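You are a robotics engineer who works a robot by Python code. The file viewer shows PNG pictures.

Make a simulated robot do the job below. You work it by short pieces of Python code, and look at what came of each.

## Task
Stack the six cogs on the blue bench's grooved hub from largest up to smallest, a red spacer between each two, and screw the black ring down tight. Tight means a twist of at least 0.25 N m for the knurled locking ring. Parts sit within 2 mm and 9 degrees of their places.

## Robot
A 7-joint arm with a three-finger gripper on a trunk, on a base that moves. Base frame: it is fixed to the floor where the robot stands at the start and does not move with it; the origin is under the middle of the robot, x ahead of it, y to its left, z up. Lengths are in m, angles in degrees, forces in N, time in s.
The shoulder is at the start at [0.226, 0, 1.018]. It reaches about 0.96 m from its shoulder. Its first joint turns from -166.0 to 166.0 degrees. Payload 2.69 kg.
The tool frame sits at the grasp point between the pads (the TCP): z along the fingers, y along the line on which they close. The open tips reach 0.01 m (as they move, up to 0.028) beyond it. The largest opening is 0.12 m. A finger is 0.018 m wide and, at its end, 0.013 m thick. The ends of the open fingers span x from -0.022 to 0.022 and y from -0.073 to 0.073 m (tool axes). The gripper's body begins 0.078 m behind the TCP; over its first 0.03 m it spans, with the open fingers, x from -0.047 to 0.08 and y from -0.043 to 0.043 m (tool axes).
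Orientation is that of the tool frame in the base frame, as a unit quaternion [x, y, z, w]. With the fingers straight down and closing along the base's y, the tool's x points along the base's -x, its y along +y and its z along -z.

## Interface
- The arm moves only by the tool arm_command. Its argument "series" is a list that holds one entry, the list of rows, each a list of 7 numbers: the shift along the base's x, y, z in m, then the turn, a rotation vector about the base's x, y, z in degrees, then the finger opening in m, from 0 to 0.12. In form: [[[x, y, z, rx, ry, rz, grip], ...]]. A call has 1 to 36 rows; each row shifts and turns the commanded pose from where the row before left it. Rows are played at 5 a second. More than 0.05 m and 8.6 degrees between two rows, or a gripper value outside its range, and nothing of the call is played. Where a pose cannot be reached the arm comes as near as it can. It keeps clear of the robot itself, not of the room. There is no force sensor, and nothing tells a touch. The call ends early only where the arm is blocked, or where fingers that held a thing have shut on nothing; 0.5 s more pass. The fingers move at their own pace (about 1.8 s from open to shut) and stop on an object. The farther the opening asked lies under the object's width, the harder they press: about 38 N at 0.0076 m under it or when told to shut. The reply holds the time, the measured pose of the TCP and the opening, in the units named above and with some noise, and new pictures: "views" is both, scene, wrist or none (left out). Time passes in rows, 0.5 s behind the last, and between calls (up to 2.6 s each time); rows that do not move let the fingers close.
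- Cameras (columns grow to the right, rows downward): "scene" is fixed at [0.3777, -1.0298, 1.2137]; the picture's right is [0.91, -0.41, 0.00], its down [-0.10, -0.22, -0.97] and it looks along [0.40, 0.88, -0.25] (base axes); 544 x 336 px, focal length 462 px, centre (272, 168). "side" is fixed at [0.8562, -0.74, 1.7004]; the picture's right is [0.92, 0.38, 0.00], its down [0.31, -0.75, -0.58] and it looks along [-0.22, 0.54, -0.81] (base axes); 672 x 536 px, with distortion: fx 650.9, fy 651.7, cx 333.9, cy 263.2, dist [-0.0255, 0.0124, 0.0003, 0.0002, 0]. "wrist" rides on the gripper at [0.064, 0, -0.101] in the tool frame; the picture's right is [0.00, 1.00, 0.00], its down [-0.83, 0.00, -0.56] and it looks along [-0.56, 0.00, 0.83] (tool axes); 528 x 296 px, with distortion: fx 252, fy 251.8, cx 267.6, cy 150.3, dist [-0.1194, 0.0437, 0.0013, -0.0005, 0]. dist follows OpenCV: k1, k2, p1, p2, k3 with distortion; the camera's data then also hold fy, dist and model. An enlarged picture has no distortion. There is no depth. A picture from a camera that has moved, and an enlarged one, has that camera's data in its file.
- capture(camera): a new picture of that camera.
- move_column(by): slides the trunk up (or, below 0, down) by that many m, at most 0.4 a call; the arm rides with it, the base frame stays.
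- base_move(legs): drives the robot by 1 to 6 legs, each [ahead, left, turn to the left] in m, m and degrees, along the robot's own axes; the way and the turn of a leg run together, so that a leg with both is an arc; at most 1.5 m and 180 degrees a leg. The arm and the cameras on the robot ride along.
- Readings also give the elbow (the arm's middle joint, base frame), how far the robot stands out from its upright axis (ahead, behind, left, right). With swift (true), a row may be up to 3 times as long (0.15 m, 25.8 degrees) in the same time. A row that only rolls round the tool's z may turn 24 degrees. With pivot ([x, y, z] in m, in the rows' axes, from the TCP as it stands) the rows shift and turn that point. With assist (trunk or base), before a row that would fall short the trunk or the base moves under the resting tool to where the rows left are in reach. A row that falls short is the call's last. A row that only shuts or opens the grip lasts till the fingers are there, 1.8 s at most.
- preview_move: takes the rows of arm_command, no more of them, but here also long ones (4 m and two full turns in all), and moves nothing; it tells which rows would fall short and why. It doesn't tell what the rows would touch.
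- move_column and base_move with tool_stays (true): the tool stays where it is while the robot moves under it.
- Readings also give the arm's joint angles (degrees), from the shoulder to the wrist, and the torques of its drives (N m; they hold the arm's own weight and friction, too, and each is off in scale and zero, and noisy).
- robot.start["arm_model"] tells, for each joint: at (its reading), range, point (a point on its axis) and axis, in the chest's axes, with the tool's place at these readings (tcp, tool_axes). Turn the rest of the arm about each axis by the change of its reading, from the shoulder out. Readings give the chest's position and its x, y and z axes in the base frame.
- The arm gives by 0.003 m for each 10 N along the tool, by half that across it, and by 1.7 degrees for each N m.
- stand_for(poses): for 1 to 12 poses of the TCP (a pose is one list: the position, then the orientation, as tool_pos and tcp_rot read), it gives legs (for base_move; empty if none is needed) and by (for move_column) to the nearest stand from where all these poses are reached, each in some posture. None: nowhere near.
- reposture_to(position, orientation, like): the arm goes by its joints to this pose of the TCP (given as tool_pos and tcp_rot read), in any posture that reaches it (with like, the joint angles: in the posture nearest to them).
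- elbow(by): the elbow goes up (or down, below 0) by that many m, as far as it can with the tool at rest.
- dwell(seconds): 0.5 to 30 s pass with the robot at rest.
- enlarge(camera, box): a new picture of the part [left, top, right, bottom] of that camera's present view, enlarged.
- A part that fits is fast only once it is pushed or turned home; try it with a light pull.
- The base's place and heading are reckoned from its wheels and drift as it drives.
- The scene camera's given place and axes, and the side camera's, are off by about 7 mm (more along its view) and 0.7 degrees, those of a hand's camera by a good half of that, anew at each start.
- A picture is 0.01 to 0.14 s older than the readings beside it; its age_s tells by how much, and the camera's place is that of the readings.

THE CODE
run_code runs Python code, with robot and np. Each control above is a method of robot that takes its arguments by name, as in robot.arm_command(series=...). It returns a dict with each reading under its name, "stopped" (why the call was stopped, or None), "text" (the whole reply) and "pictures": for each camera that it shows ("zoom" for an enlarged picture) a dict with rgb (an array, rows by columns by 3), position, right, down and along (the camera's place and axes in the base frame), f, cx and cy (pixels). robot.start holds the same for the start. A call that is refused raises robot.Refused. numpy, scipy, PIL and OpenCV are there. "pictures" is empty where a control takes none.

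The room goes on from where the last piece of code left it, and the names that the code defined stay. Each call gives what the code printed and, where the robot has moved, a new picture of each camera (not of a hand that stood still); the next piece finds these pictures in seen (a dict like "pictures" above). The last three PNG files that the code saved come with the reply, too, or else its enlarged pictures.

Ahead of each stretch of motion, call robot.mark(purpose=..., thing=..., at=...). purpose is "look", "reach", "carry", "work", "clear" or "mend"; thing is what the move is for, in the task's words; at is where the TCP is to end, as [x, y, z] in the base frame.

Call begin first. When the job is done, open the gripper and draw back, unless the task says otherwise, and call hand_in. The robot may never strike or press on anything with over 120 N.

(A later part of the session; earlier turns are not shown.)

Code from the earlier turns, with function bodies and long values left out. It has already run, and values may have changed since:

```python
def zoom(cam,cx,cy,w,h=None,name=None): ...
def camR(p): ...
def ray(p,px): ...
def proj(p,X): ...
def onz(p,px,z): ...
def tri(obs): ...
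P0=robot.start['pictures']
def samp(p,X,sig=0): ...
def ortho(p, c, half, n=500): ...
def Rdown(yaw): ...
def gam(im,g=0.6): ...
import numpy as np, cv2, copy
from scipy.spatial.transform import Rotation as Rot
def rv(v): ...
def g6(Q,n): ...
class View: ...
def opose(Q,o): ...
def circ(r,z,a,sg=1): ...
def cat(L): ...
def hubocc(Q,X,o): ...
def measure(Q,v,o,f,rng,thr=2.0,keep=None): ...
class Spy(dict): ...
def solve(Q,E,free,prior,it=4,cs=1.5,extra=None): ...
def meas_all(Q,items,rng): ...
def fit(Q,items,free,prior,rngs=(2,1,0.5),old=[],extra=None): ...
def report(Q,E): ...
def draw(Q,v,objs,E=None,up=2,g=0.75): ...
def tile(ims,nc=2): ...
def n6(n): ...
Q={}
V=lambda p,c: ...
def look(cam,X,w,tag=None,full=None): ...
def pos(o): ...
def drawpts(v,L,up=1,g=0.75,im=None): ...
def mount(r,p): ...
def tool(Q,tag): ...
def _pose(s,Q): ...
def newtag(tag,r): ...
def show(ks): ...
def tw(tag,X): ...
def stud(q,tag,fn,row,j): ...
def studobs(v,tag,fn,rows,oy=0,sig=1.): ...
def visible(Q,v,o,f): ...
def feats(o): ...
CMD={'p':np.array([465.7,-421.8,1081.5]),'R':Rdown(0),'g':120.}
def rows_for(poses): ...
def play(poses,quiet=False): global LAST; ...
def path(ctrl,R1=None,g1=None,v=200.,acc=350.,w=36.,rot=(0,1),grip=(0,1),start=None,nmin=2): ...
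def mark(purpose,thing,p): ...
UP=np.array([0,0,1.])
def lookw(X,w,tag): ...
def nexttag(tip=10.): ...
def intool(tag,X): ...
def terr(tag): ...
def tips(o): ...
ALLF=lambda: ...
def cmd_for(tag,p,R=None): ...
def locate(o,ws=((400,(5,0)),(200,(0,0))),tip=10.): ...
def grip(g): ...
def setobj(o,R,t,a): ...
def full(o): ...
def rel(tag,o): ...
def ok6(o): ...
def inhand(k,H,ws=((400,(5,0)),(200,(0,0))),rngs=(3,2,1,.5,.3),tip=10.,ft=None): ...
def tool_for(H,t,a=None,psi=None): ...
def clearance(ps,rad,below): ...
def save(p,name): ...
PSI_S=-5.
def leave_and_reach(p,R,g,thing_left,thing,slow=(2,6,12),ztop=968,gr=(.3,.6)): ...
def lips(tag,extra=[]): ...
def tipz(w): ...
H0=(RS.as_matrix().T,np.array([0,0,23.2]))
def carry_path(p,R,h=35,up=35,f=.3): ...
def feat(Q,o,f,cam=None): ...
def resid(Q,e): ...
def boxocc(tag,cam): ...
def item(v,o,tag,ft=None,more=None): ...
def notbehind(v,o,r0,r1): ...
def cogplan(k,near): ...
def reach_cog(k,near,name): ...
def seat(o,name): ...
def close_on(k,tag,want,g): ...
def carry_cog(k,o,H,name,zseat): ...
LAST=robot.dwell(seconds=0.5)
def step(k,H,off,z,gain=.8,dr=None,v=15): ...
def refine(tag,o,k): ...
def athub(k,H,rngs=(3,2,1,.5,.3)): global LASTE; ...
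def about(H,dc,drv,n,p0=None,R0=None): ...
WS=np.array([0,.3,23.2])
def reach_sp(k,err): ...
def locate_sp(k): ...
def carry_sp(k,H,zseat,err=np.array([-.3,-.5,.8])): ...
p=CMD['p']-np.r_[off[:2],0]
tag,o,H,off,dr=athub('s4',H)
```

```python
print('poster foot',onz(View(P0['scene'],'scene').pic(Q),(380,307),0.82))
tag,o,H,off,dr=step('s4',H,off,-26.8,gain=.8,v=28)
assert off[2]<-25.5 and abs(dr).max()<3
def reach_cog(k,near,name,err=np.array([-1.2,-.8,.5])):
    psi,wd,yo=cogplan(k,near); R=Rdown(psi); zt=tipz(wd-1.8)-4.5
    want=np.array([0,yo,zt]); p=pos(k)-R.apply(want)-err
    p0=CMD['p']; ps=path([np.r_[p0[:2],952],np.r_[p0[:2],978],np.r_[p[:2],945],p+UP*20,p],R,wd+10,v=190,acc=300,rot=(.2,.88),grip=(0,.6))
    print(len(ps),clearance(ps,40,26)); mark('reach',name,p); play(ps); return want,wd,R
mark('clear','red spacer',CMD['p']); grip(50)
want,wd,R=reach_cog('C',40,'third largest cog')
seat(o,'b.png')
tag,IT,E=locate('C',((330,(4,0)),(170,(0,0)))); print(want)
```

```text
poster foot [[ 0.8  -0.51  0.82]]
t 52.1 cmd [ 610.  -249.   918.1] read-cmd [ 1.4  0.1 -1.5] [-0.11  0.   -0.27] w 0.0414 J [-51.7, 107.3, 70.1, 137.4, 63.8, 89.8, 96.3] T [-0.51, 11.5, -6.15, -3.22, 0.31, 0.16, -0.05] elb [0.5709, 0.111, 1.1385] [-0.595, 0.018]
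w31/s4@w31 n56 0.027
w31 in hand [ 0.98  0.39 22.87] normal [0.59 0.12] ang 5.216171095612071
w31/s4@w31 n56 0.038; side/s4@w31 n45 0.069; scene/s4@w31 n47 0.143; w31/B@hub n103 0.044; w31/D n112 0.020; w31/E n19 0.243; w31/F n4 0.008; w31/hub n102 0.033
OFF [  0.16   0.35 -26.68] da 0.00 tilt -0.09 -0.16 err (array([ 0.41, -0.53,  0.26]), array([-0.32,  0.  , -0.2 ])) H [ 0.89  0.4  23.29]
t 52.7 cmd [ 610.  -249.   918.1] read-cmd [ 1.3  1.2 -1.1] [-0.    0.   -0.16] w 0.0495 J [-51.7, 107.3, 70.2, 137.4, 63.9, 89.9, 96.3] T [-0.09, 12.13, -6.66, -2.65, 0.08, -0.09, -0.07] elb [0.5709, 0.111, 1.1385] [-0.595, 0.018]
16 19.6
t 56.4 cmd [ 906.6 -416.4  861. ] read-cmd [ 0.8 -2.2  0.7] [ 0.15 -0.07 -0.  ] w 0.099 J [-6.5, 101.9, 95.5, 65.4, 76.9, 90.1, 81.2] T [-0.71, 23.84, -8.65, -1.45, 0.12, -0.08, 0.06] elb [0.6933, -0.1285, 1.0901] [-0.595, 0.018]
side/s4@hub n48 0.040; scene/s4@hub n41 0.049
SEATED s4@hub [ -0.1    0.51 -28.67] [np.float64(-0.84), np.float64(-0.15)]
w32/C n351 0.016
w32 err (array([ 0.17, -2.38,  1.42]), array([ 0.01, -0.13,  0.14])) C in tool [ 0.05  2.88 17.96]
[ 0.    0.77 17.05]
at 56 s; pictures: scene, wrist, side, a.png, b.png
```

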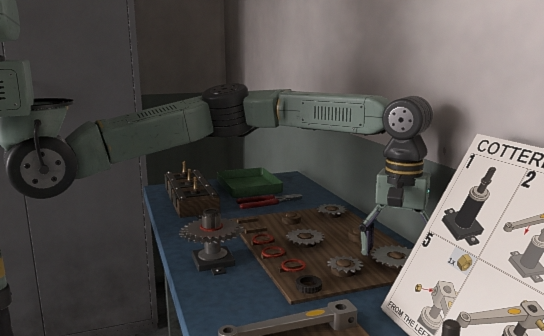

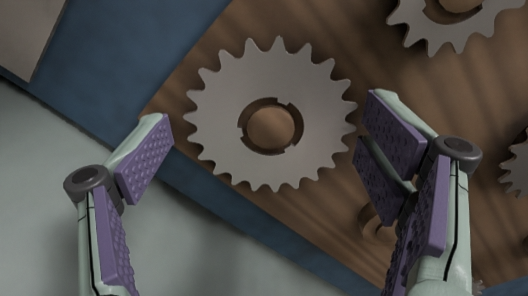

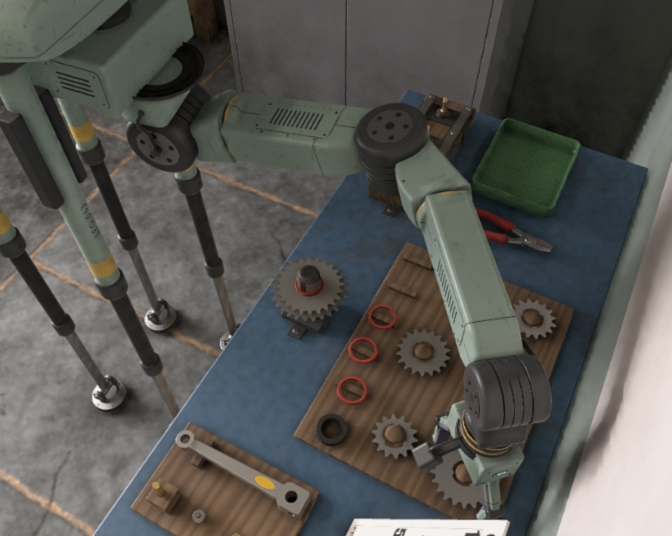

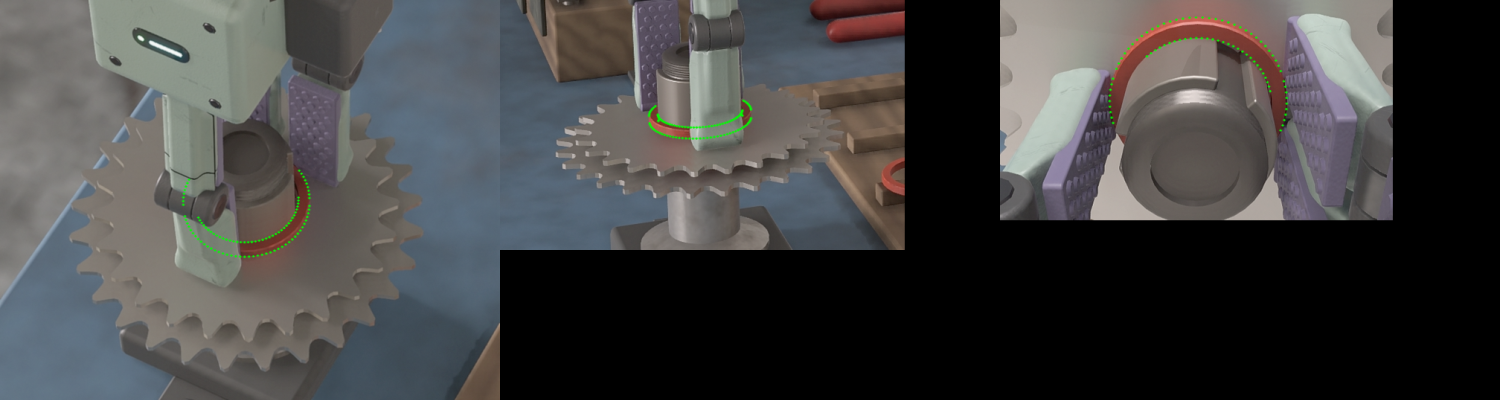

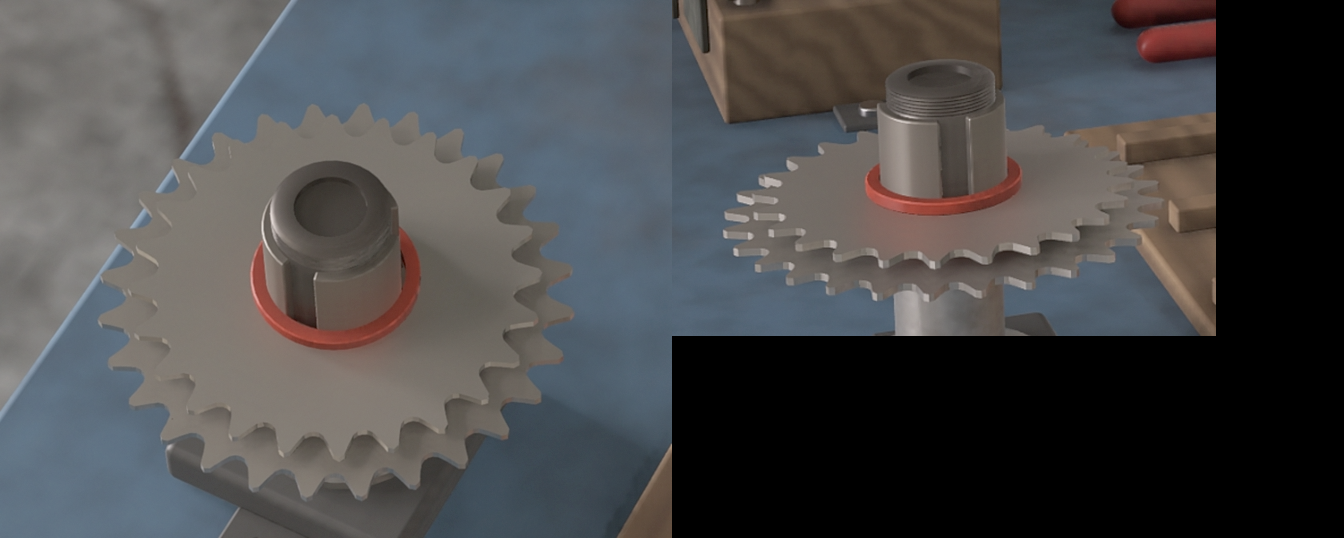

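```python
tag,o,IT,E,H=close_on('C',tag,want+[0,0,.4],wd-8.5)
assert abs(LAST['gripper_width']*1000-wd+1.7)<2 and np.linalg.norm(H[1]-want)<2 and abs(H[0][:2,2]).max()<0.04
ERRH=np.array([0,-.7,1.0])
tag,o,H,off,dr=carry_cog('C',o,H,'third largest cog',-26.6)
```

```text
t 57.6 cmd [ 905.2 -414.8  860.5] read-cmd [ 0.9 -2.  -0. ] [ 0.22  0.08 -0.  ] w 0.0879 J [-6.9, 101.9, 95.5, 66.1, 76.9, 89.9, 80.9] T [-0.45, 23.62, -8.87, -1.76, 0.06, -0.03, 0.0] elb [0.6889, -0.1281, 1.087] [-0.595, 0.018]
w33/C@w33 n342 0.015
w33 in hand [-0.15 -0.03 16.85] normal [-0.08  0.12] ang -81.40431559430338
16 22.4 [179.88   0.08 165.86]
t 61.1 cmd [ 609.2 -248.8  942.6] read-cmd [-1.3  1.7 -0.7] [ 0.23 -0.05 -0.23] w 0.0879 J [-49.6, 104.0, 64.7, 135.9, 62.1, 96.9, 103.1] T [-0.37, 11.36, -7.64, -3.57, 0.14, -0.09, 0.01] elb [0.5817, 0.1074, 1.1184] [-0.595, 0.018]
w34/C@w34 n292 0.027
w34 in hand [-0.18 -0.03 16.93] normal [0.05 0.13] ang -81.39140937364573
w34/C@w34 n284 0.034; side/C@w34 n84 0.036; scene/C@w34 n124 0.052; w34/D n110 0.014; w34/E n41 0.035; w34/hub n95 0.031
OFF [-1.7   1.66  4.44] da -0.15 tilt 0.03 -0.05 err (array([-1.68,  0.94,  0.45]), array([ 0.08, -0.02, -0.12])) H [-0.13 -0.03 16.87]
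at 61 s; pictures: scene, wrist, side, a.png
```

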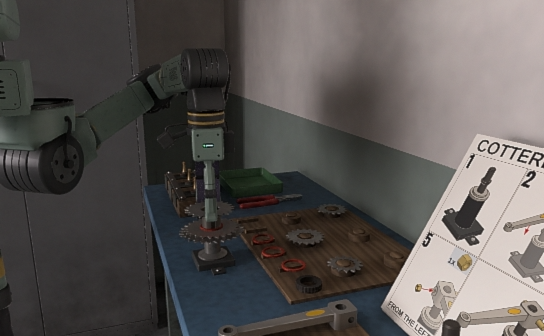

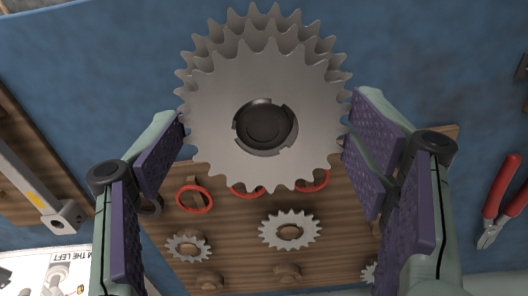

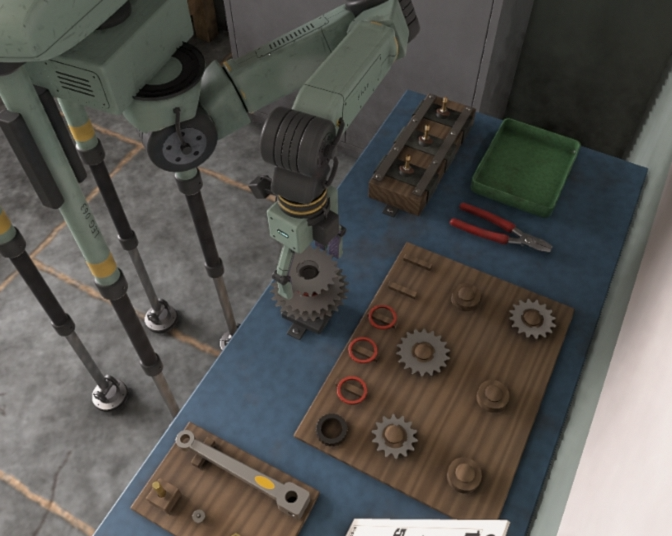

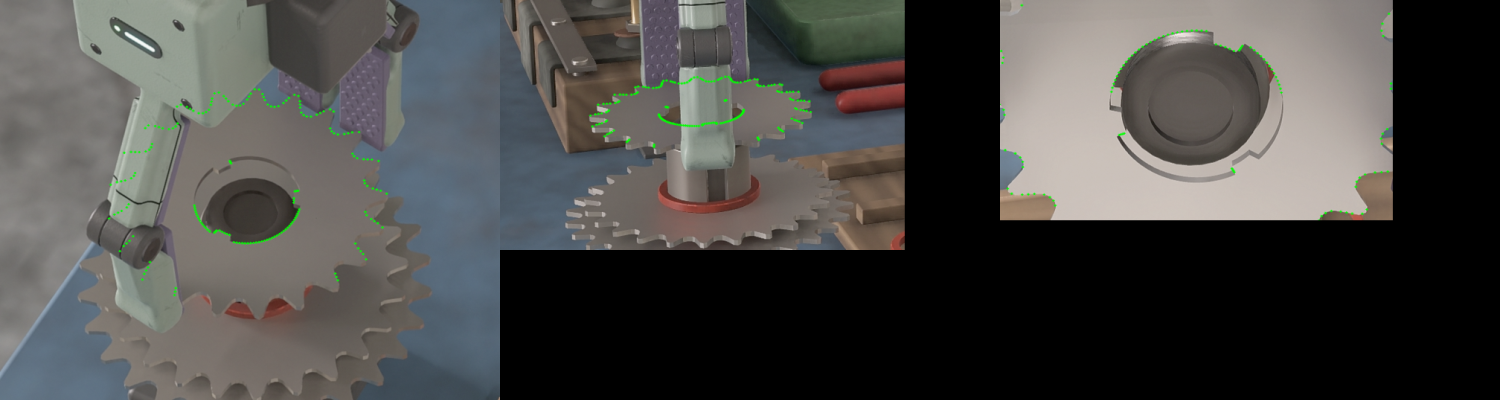

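```python
def step(k,H,off,z,gain=.8,dr=None,v=15):
    dz=off[2]-z; p=CMD['p']-np.r_[gain*off[:2],dz]
    R=CMD['R'] if dr is None else Rot.from_rotvec(-np.array(dr),degrees=True)*CMD['R']
    ps=path([CMD['p']-UP*dz],R,v=v,acc=60,rot=(0,.5),nmin=3)
    play([(np.r_[p[:2],q[2]],S,g) for q,S,g in ps]); return athub(k,H)
def ease(k,H,off,plan):
    global tag,o,dr
    for z,gain,lim in plan:
        if np.linalg.norm(off[:2])>lim: print('HALT: offset'); return H,off,False
        tag,o,H,off,dr=step(k,H,off,z,gain)
        if abs(dr[:2]).max()>2 or off[2]>z+1.2: print('HALT: tilt or height'); return H,off,False
    return H,off,True
H,off,ok=ease('C',H,off,[(2.5,.9,4),(-3.8,.7,.7),(-8.5,.6,.55)])
```

```text
t 62.0 cmd [ 610.7 -250.3  940.7] read-cmd [0.3 1.  0.5] [ 0.23 -0.05 -0.23] w 0.0879 J [-49.2, 104.0, 65.3, 135.5, 62.6, 96.7, 103.2] T [-0.83, 11.93, -7.58, -3.37, 0.1, -0.08, 0.1] elb [0.5834, 0.1082, 1.1185] [-0.595, 0.018]
w35/C@w35 n292 0.028
w35 in hand [-0.2  -0.04 16.95] normal [0.04 0.12] ang -81.39373533340564
w35/C@w35 n290 0.035; side/C@w35 n84 0.024; scene/C@w35 n122 0.037; w35/D n112 0.017; w35/E n41 0.033; w35/hub n112 0.033
OFF [ 1.34 -0.31  3.01] da -0.09 tilt 0.01 -0.01 err (array([-0.21,  0.49,  1.03]), array([ 0.04,  0.03, -0.05])) H [-0.18 -0.04 16.93]
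HALT: offset
at 62 s; pictures: scene, wrist, side, a.png
```

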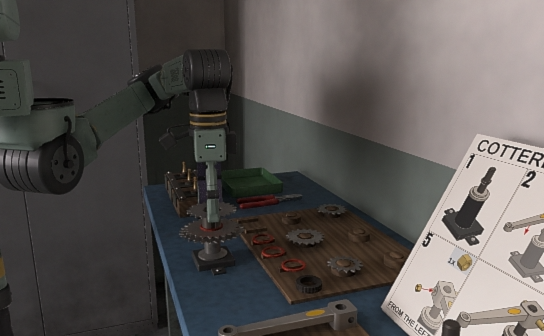

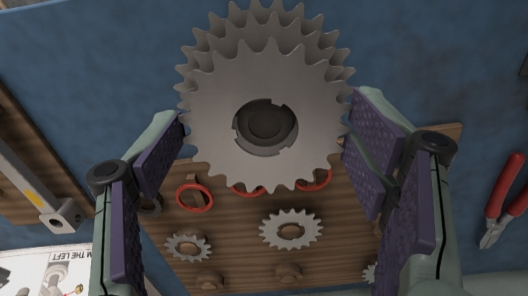

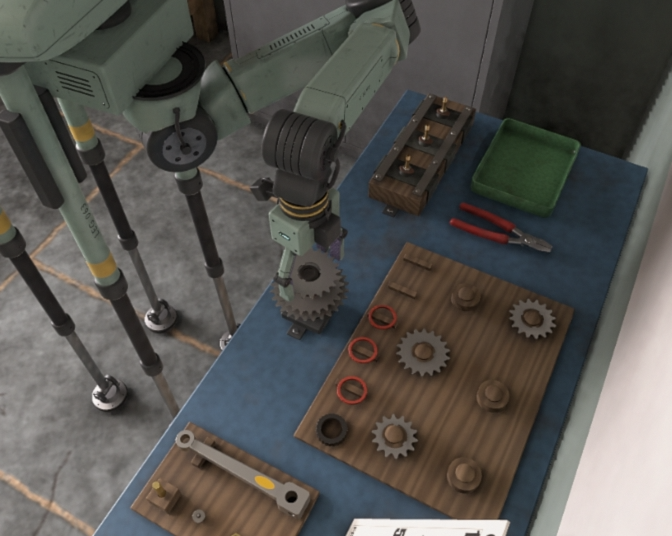

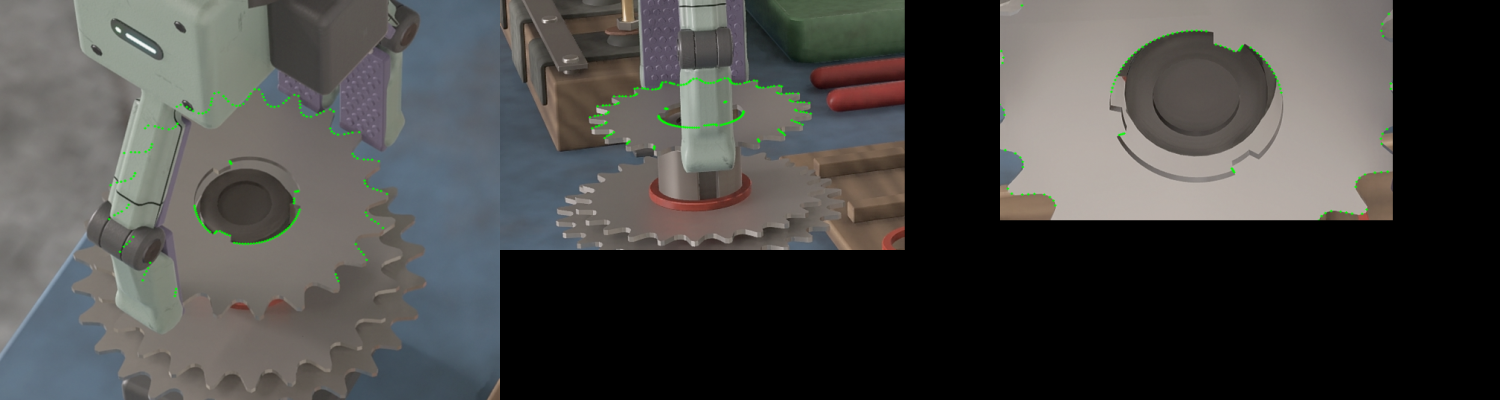

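```python
H,off,ok=ease('C',H,off*[1,.5,1],[(2.1,1.,4),(-3.8,.7,.7),(-8.5,.6,.55)])
```

```text
t 62.7 cmd [ 609.4 -250.2  939.7] read-cmd [-0.4 -0.1 -0.6] [ 0.23 -0.05 -0.23] w 0.0879 J [-49.2, 103.9, 65.4, 135.8, 62.7, 96.6, 103.0] T [-0.87, 11.78, -7.77, -3.45, 0.14, -0.07, -0.01] elb [0.5835, 0.1051, 1.1185] [-0.595, 0.018]
w36/C@w36 n292 0.024
w36 in hand [-0.18 -0.03 16.91] normal [0.03 0.11] ang -81.3857686996409
w36/C@w36 n285 0.031; side/C@w36 n91 0.023; scene/C@w36 n127 0.033; w36/D n112 0.012; w36/E n30 0.024; w36/hub n72 0.016
OFF [-0.09 -0.69  1.33] da -0.12 tilt 0.06 -0.03 err (array([-0.28, -0.07,  0.19]), array([ 0.08,  0.  , -0.1 ])) H [-0.15 -0.04 16.87]
t 63.6 cmd [ 609.5 -249.7  934.6] read-cmd [-1.6  0.9 -0.5] [ 0.23 -0.05 -0.23] w 0.0879 J [-49.6, 104.2, 66.3, 136.3, 63.1, 95.6, 103.2] T [-0.92, 12.42, -8.24, -3.37, -0.16, -0.2, 0.08] elb [0.5847, 0.1039, 1.1206] [-0.595, 0.018]
w37/C@w37 n275 0.029
w37 in hand [-0.18 -0.03 16.92] normal [0.71 0.  ] ang -81.38589860224916
w37/C@w37 n272 0.033; side/C@w37 n83 0.031; scene/C@w37 n127 0.028; w37/D n109 0.022; w37/E n40 0.058; w37/hub n107 0.032
OFF [-0.52  0.08 -4.43] da -0.09 tilt 0.03 -0.70 err (array([-0.76,  0.2 , -0.45]), array([ 0.11,  0.01, -0.08])) H [-0.15 -0.03 16.87]
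t 64.6 cmd [ 609.8 -249.7  930.6] read-cmd [0.  0.1 0.7] [ 0.34 -0.07 -0.23] w 0.0879 J [-49.5, 104.0, 66.8, 136.5, 63.6, 95.4, 103.1] T [-0.92, 11.65, -7.36, -3.11, 0.13, -0.29, 0.1] elb [0.5853, 0.1082, 1.117] [-0.595, 0.018]
w38/C@w38 n276 0.027
w38 in hand [-0.13 -0.01 16.89] normal [0.76 0.02] ang -81.39737578336828
w38/C@w38 n268 0.033; side/C@w38 n74 0.032; scene/C@w38 n121 0.031; w38/D n111 0.015; w38/E n33 0.042; w38/hub n108 0.053
OFF [-0.05 -0.31 -7.81] da -0.06 tilt 0.06 -0.71 err (array([-0.57, -0.15,  0.16]), array([ 0.09, -0.04, -0.08])) H [-0.09 -0.02 16.78]
at 65 s; pictures: scene, wrist, side, a.png
```

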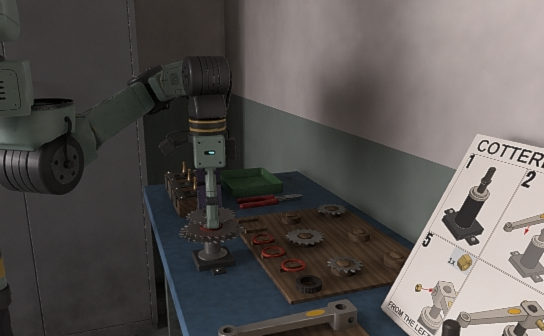

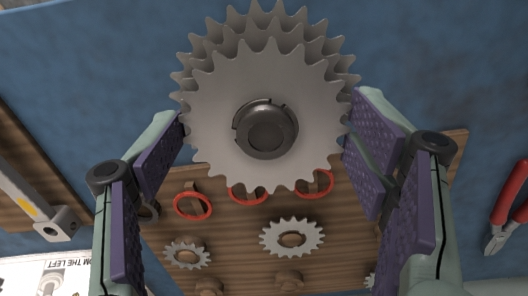

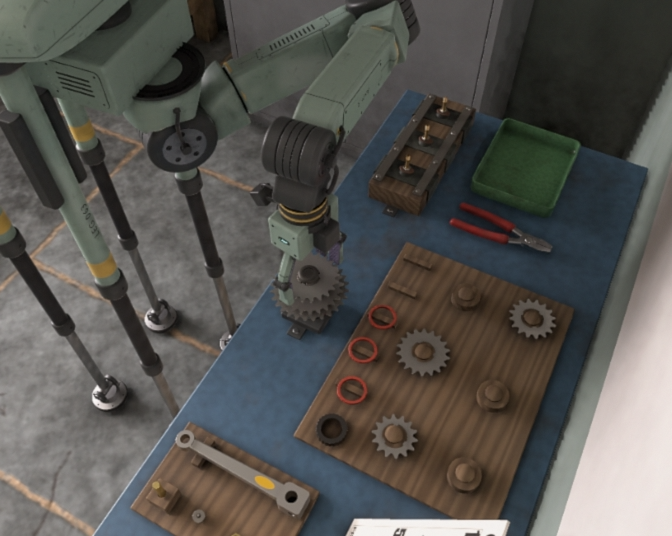

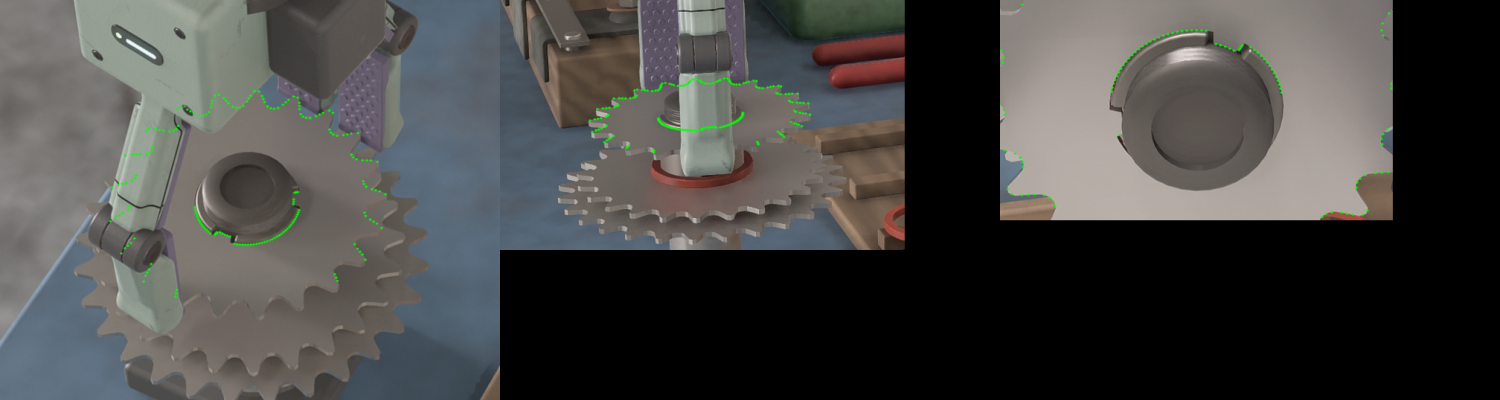

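```python
tag,o,H,off,dr=step('C',H,off,-26.2,gain=.6,v=28)
assert off[2]<-25 and abs(dr).max()<2.5
mark('clear','third largest cog',CMD['p']); grip(98)
reach_sp('s3',np.array([-1.2,-1.,.5]))
seat(o,'b.png')
tag=locate_sp('s3')
```

```text
t 66.3 cmd [ 609.8 -249.6  912.2] read-cmd [-0.7  1.2  0.4] [ 0.23 -0.05  0.  ] w 0.0879 J [-49.5, 102.9, 69.4, 137.9, 66.3, 94.0, 102.6] T [-0.66, 11.9, -7.4, -2.66, -0.09, -0.26, 0.04] elb [0.585, 0.1123, 1.1118] [-0.595, 0.018]
w39/C@w39 n247 0.025
w39 in hand [-0.15 -0.02 16.91] normal [0.72 0.05] ang -81.39097760622246
w39/C@w39 n246 0.028; side/C@w39 n68 0.021; scene/C@w39 n107 0.037; w39/D n112 0.018; w39/E n17 0.096; w39/hub n63 0.019
OFF [ -0.34  -0.13 -26.03] da -0.03 tilt 0.11 -0.75 err (array([-0.88, -0.16,  0.33]), array([ 0.14, -0.06, -0.06])) H [-0.08 -0.04 16.78]
t 66.8 cmd [ 609.8 -249.6  912.2] read-cmd [-0.8  1.2  0.2] [ 0.24  0.06 -0.23] w 0.0979 J [-49.6, 102.8, 69.4, 138.0, 66.3, 94.0, 102.6] T [-0.67, 11.79, -7.33, -2.67, 0.06, 0.0, 0.03] elb [0.5882, 0.1112, 1.1121] [-0.595, 0.018]
11 13.5
t 69.5 cmd [ 722.5 -228.8  862.8] read-cmd [-0.8 -0.6  0.3] [ 0.11 -0.12 -0.16] w 0.0509 J [-48.6, 98.2, 81.3, 122.8, 78.5, 92.9, 109.8] T [-0.75, 14.85, -9.04, -1.11, 0.13, -0.1, 0.02] elb [0.5939, 0.1088, 1.0745] [-0.595, 0.018]
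side/C@hub n105 0.020; scene/C@hub n82 0.040
SEATED C@hub [ -0.33  -0.1  -26.55] [np.float64(0.07), np.float64(-0.05), np.float64(-95.4)]
w40/s3 n158 0.048; w40/D n76 0.025; w40/E n16 0.239; w40/F n142 0.030
err (array([-0.92, -0.82,  1.15]), array([-0.06, -0.15, -0.05])) in tool [ 0.32  0.12 23.85]
at 69 s; pictures: scene, wrist, side, a.png, b.png
```

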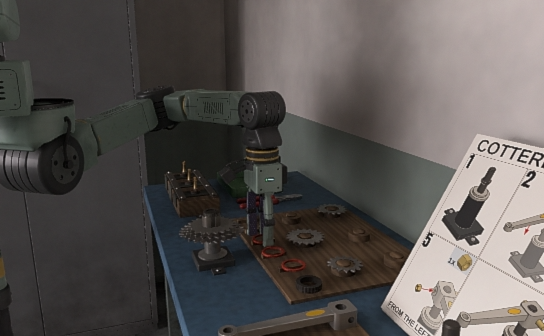

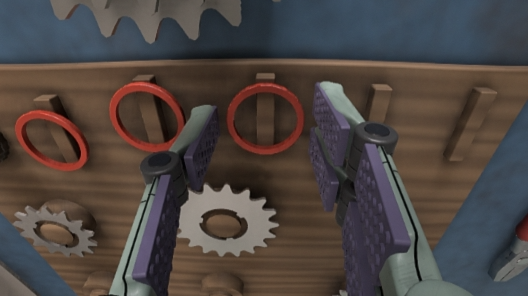

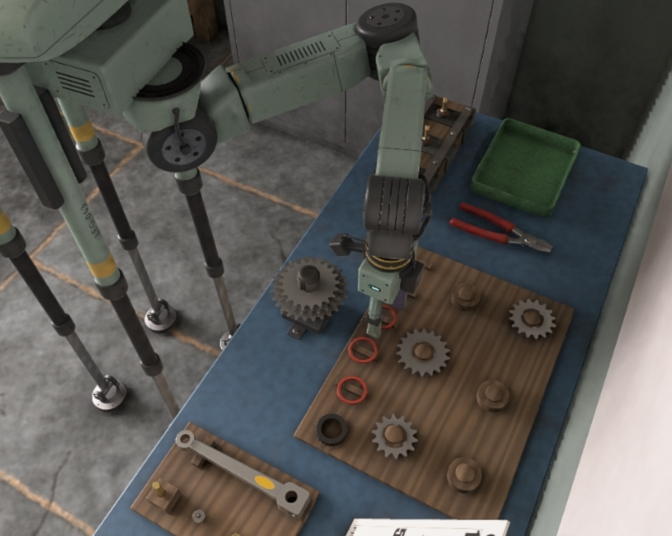

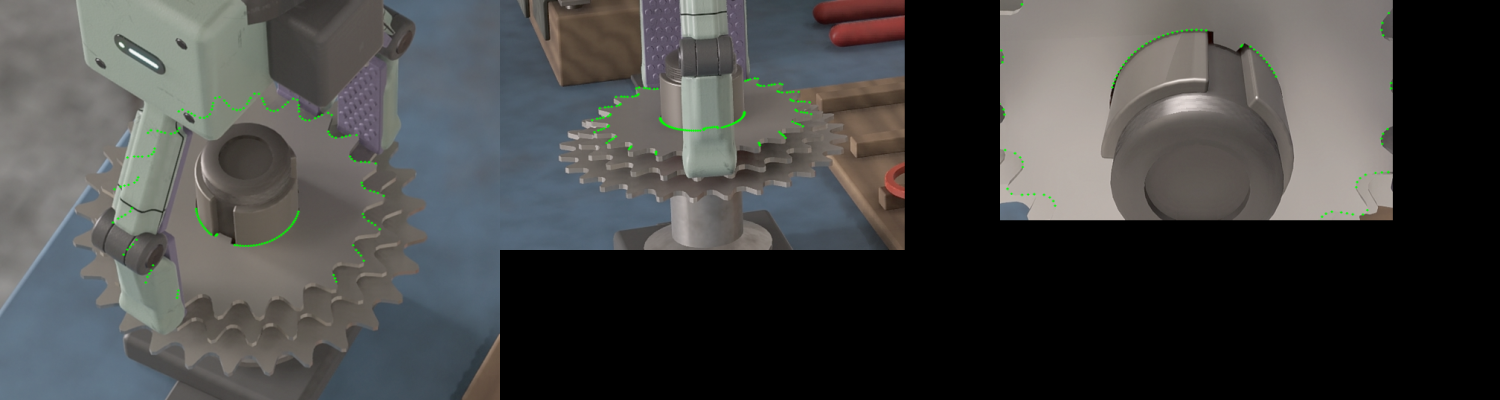

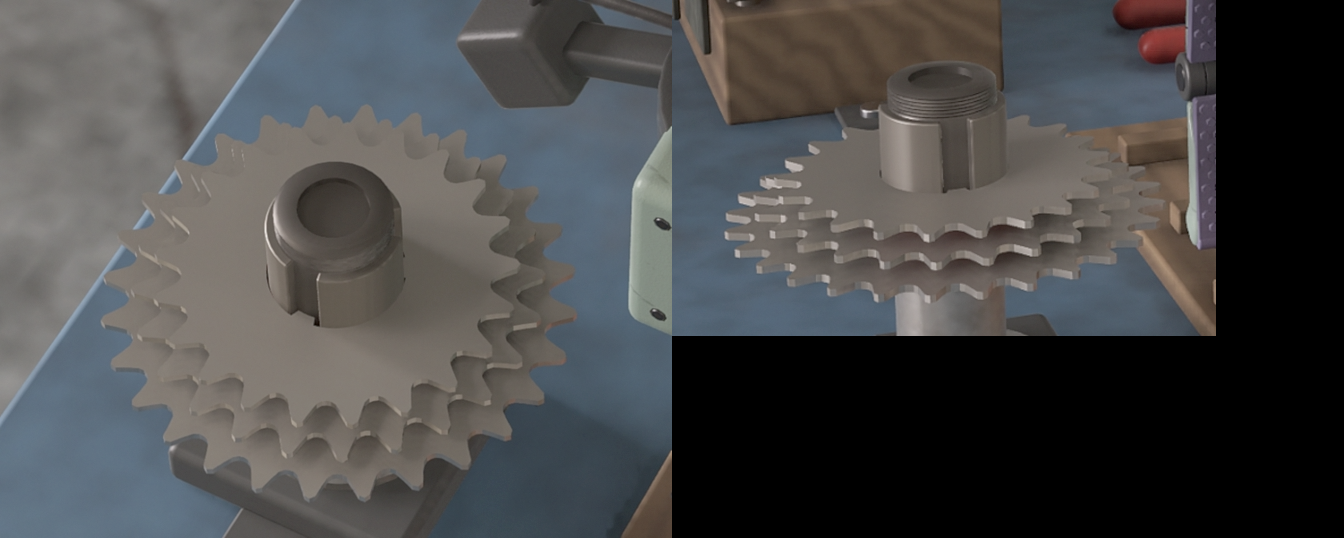

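```python
tag,o,IT,E,H=close_on('s3',tag,WS+[0,0,.4],36.5)
assert 0.039<LAST['gripper_width']<0.043 and np.linalg.norm(H[1]-WS)<2 and abs(H[0][:2,2]).max()<0.05
tag,o,H,off,dr=carry_sp('s3',H,-22.5,np.array([-.3,-.6,-.2]))
H,off,ok=ease('s3',H,off,[(-2.2,.7,3),(-7,.6,.6)])
```

```text
t 70.7 cmd [ 722.5 -228.8  862.8] read-cmd [-0.5 -0.9 -0.1] [ 0.11 -0.12 -0.16] w 0.0413 J [-48.6, 98.2, 81.4, 122.8, 78.6, 92.8, 109.8] T [-0.67, 14.22, -9.1, -1.34, 0.1, -0.06, 0.02] elb [0.5939, 0.1088, 1.0745] [-0.595, 0.018]
w41/s3@w41 n146 0.045
w41 in hand [ 0.54  0.47 22.35] normal [-0.59  0.06] ang 5.054015585452756
11 21.1
min dist below cogs 112.11173417540076
t 73.2 cmd [ 610.2 -249.5  946.8] read-cmd [-0.6 -1.1  0.3] [ 0.11 -0.   -0.04] w 0.0413 J [-50.3, 106.3, 65.2, 135.2, 61.0, 95.0, 95.1] T [-0.65, 11.77, -7.51, -3.77, 0.15, -0.05, -0.02] elb [0.5774, 0.1053, 1.134] [-0.595, 0.018]
w42/s3@w42 n153 0.069
w42 in hand [ 0.35  0.47 22.73] normal [0.47 0.22] ang 5.056137884610037
w42/s3@w42 n135 0.086; side/s3@w42 n66 0.060; scene/s3@w42 n63 0.081; w42/C@hub n52 0.053; w42/D n111 0.016; w42/E n38 0.043; w42/F n6 0.078; w42/hub n127 0.039
OFF [-0.03  0.03  2.25] da 0.00 tilt 0.43 0.04 err (array([-0.56, -0.61,  0.09]), array([-0.  , -0.05,  0.01])) H [ 0.34  0.52 22.88]
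t 74.1 cmd [ 610.2 -249.5  942.3] read-cmd [ 0.7  0.5 -0.4] [ 0.11 -0.12 -0.04] w 0.0413 J [-50.4, 105.9, 65.8, 135.6, 61.7, 94.7, 95.1] T [-0.26, 11.43, -7.57, -3.48, 0.19, -0.08, -0.01] elb [0.579, 0.11, 1.1333] [-0.595, 0.018]
w43/s3@w43 n129 0.065
w43 in hand [ 0.49  0.54 22.39] normal [-1.38 -0.24] ang 5.0013409250114105
w43/s3@w43 n106 0.091; side/s3@w43 n57 0.108; scene/s3@w43 n51 0.107; w43/C@hub n72 0.058; w43/D n109 0.016; w43/E n44 0.030; w43/F n9 0.032; w43/hub n110 0.036
OFF [ 0.43  0.96 -2.31] da 0.00 tilt 0.19 0.44 err (array([-0.15,  0.28, -0.19]), array([-0.02, -0.13,  0.01])) H [ 0.35  0.59 22.72]
HALT: offset
at 74 s; pictures: scene, wrist, side, a.png
```

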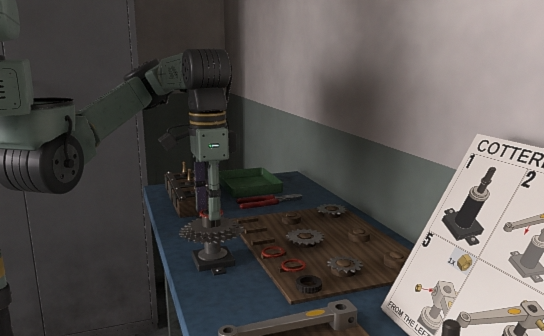

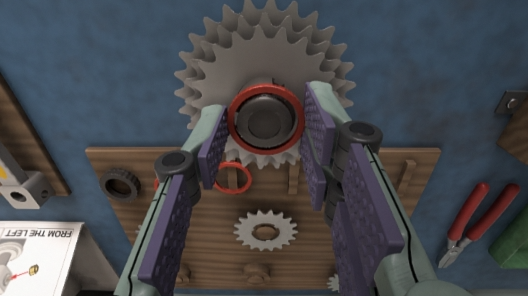

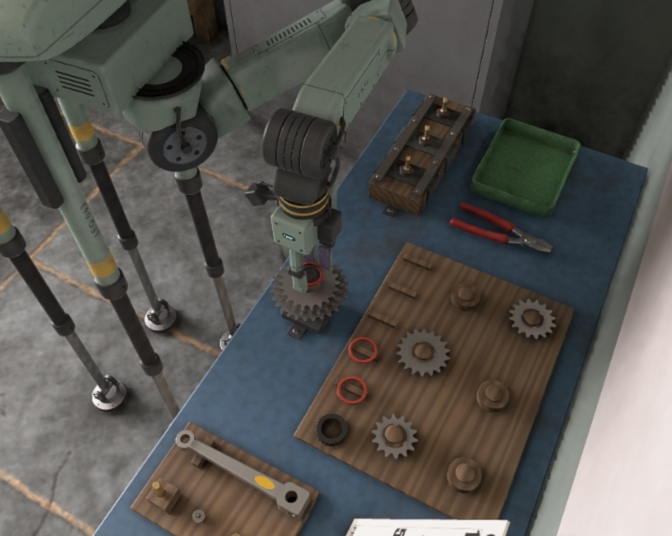

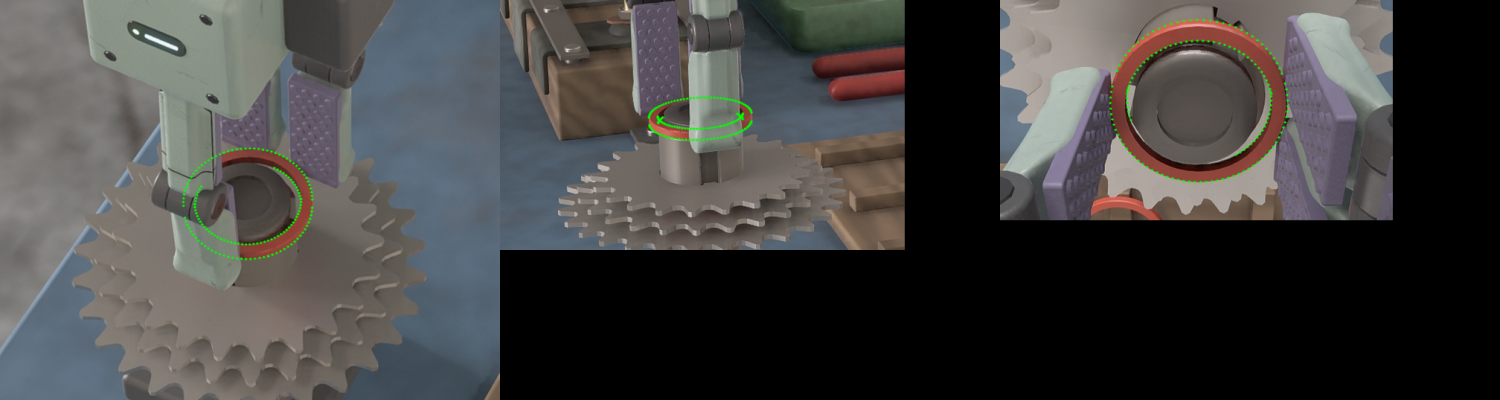

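```python
def enter(k,H,off,gain=.85,zs=(.2,1.2,2.9,4.6)):
    p=CMD['p']-np.r_[gain*off[:2],0]
    play([(p-UP*z,CMD['R'],CMD['g']) for z in zs]); return athub(k,H)
tag,o,H,off,dr=enter('s3',H,off)
```

```text
t 75.1 cmd [ 609.8 -250.3  937.7] read-cmd [ 0.9  0.2 -0.4] [ 0.23 -0.01 -0.16] w 0.0413 J [-50.1, 105.8, 66.5, 135.9, 62.3, 94.3, 94.9] T [-0.64, 11.19, -7.32, -3.78, 0.24, -0.28, 0.02] elb [0.5792, 0.1062, 1.1289] [-0.595, 0.018]
w44/s3@w44 n102 0.035
w44 in hand [ 0.31  0.47 23.08] normal [-0.4  -0.19] ang 4.942841215247031
w44/s3@w44 n90 0.041; side/s3@w44 n31 0.051; scene/s3@w44 n54 0.121; w44/C@hub n87 0.037; w44/D n112 0.012; w44/E n39 0.034; w44/F n6 0.015; w44/hub n116 0.033
OFF [ 0.09 -0.29 -6.93] da 0.00 tilt -0.13 0.09 err (array([-0.17, -0.1 ,  0.27]), array([ 0.07, -0.05, -0.02])) H [ 0.27  0.5  23.19]
at 75 s; pictures: scene, wrist, side, a.png
```

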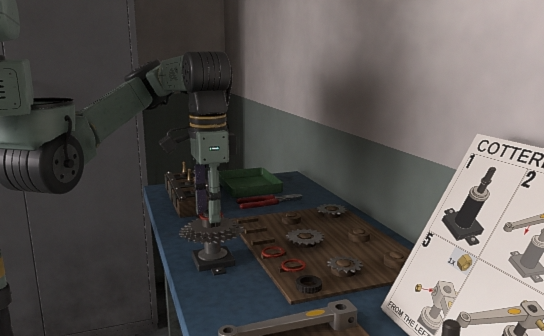

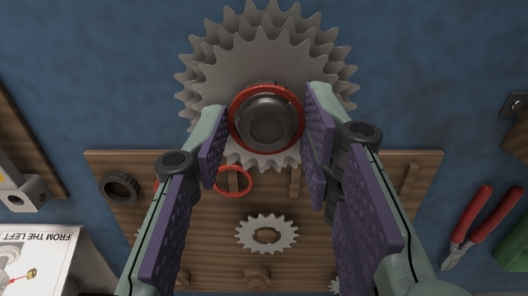

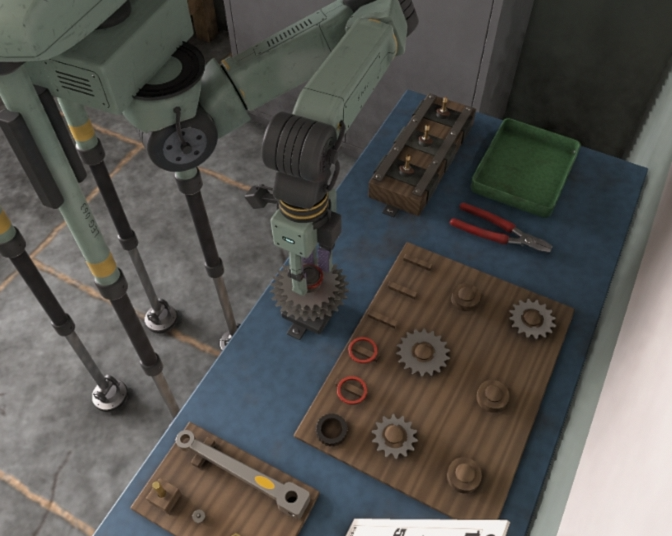

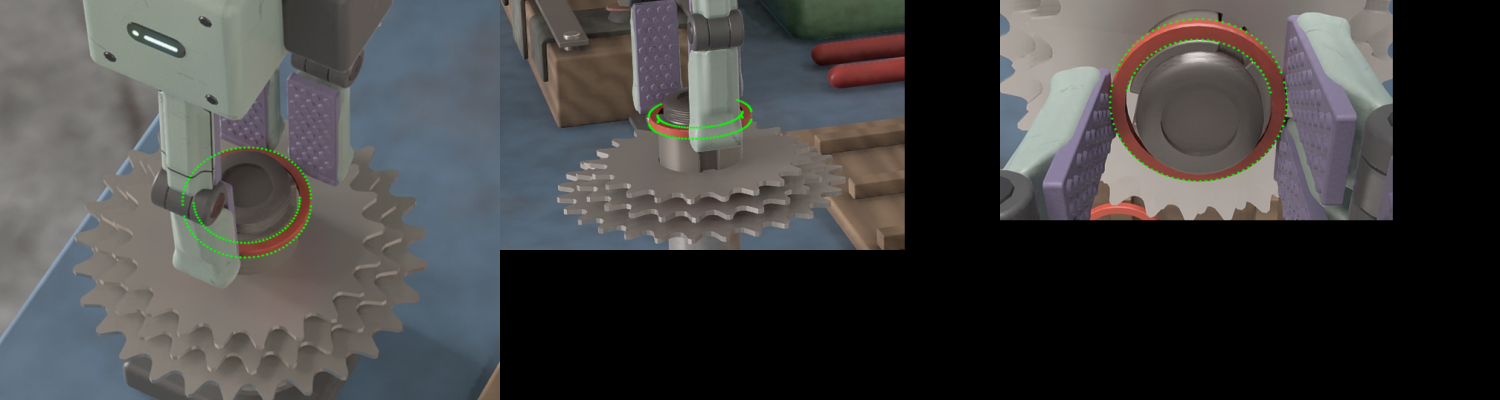

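```python
tag,o,H,off,dr=step('s3',H,off,-21.2,gain=.6,v=28)
assert off[2]<-20 and abs(dr).max()<3
mark('clear','red spacer',CMD['p']); grip(50)
want,wd,R=reach_cog('D',-24,'fourth largest cog',np.array([-.7,-1.,1.]))
seat(o,'b.png')
tag,IT,E=locate('D',((290,(4,0)),(170,(0,0)))); print(want)
```

```text
t 76.4 cmd [ 609.8 -250.1  923.5] read-cmd [-0.6  1.1 -1.2] [ 0.11 -0.12 -0.16] w 0.0413 J [-50.2, 104.9, 68.5, 137.1, 64.3, 93.2, 94.5] T [-0.56, 11.53, -7.04, -2.9, 0.19, -0.19, 0.01] elb [0.5811, 0.1088, 1.1241] [-0.595, 0.018]
w45/s3@w45 n70 0.032
w45 in hand [ 0.33  0.47 22.77] normal [ 0.49 -0.02] ang 4.807620192997299
w45/s3@w45 n56 0.032; side/s3@w45 n45 0.064; scene/s3@w45 n52 0.154; w45/C@hub n85 0.051; w45/D n111 0.018; w45/E n20 0.046; w45/F n6 0.025; w45/hub n110 0.044
OFF [  0.16  -0.29 -21.05] da 0.00 tilt 0.05 0.24 err (array([-0.1 , -0.22,  0.44]), array([-0.02, -0.09, -0.01])) H [ 0.23  0.49 23.21]
t 77.1 cmd [ 609.8 -250.1  923.5] read-cmd [-0.6  1.1 -1.7] [ 0.11 -0.12 -0.16] w 0.0499 J [-50.2, 104.8, 68.6, 137.1, 64.4, 93.1, 94.5] T [-0.75, 12.2, -7.58, -3.41, -0.09, 0.04, 0.02] elb [0.5811, 0.1088, 1.1241] [-0.595, 0.018]
12 19.8
t 79.8 cmd [ 798.4 -266.7  863.2] read-cmd [-0.4  0.1 -1.9] [ 0.02  0.11 -0.06] w 0.0877 J [-37.8, 96.3, 83.2, 106.3, 82.0, 94.8, 134.9] T [-0.58, 17.83, -10.49, -0.78, 0.17, -0.03, -0.01] elb [0.6388, 0.057, 1.0598] [-0.595, 0.018]
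side/s3@hub n45 0.028; scene/s3@hub n51 0.069
SEATED s3@hub [  0.07  -0.15 -23.02] [np.float64(-0.8), np.float64(0.26)]
w46/D n331 0.013
w46 err (array([-0.59,  0.14, -1.38]), array([-0.06,  0.12,  0.05])) D in tool [-0.4   0.15 17.27]
[ 0.    1.21 19.65]
at 80 s; pictures: scene, wrist, side, a.png, b.png
```

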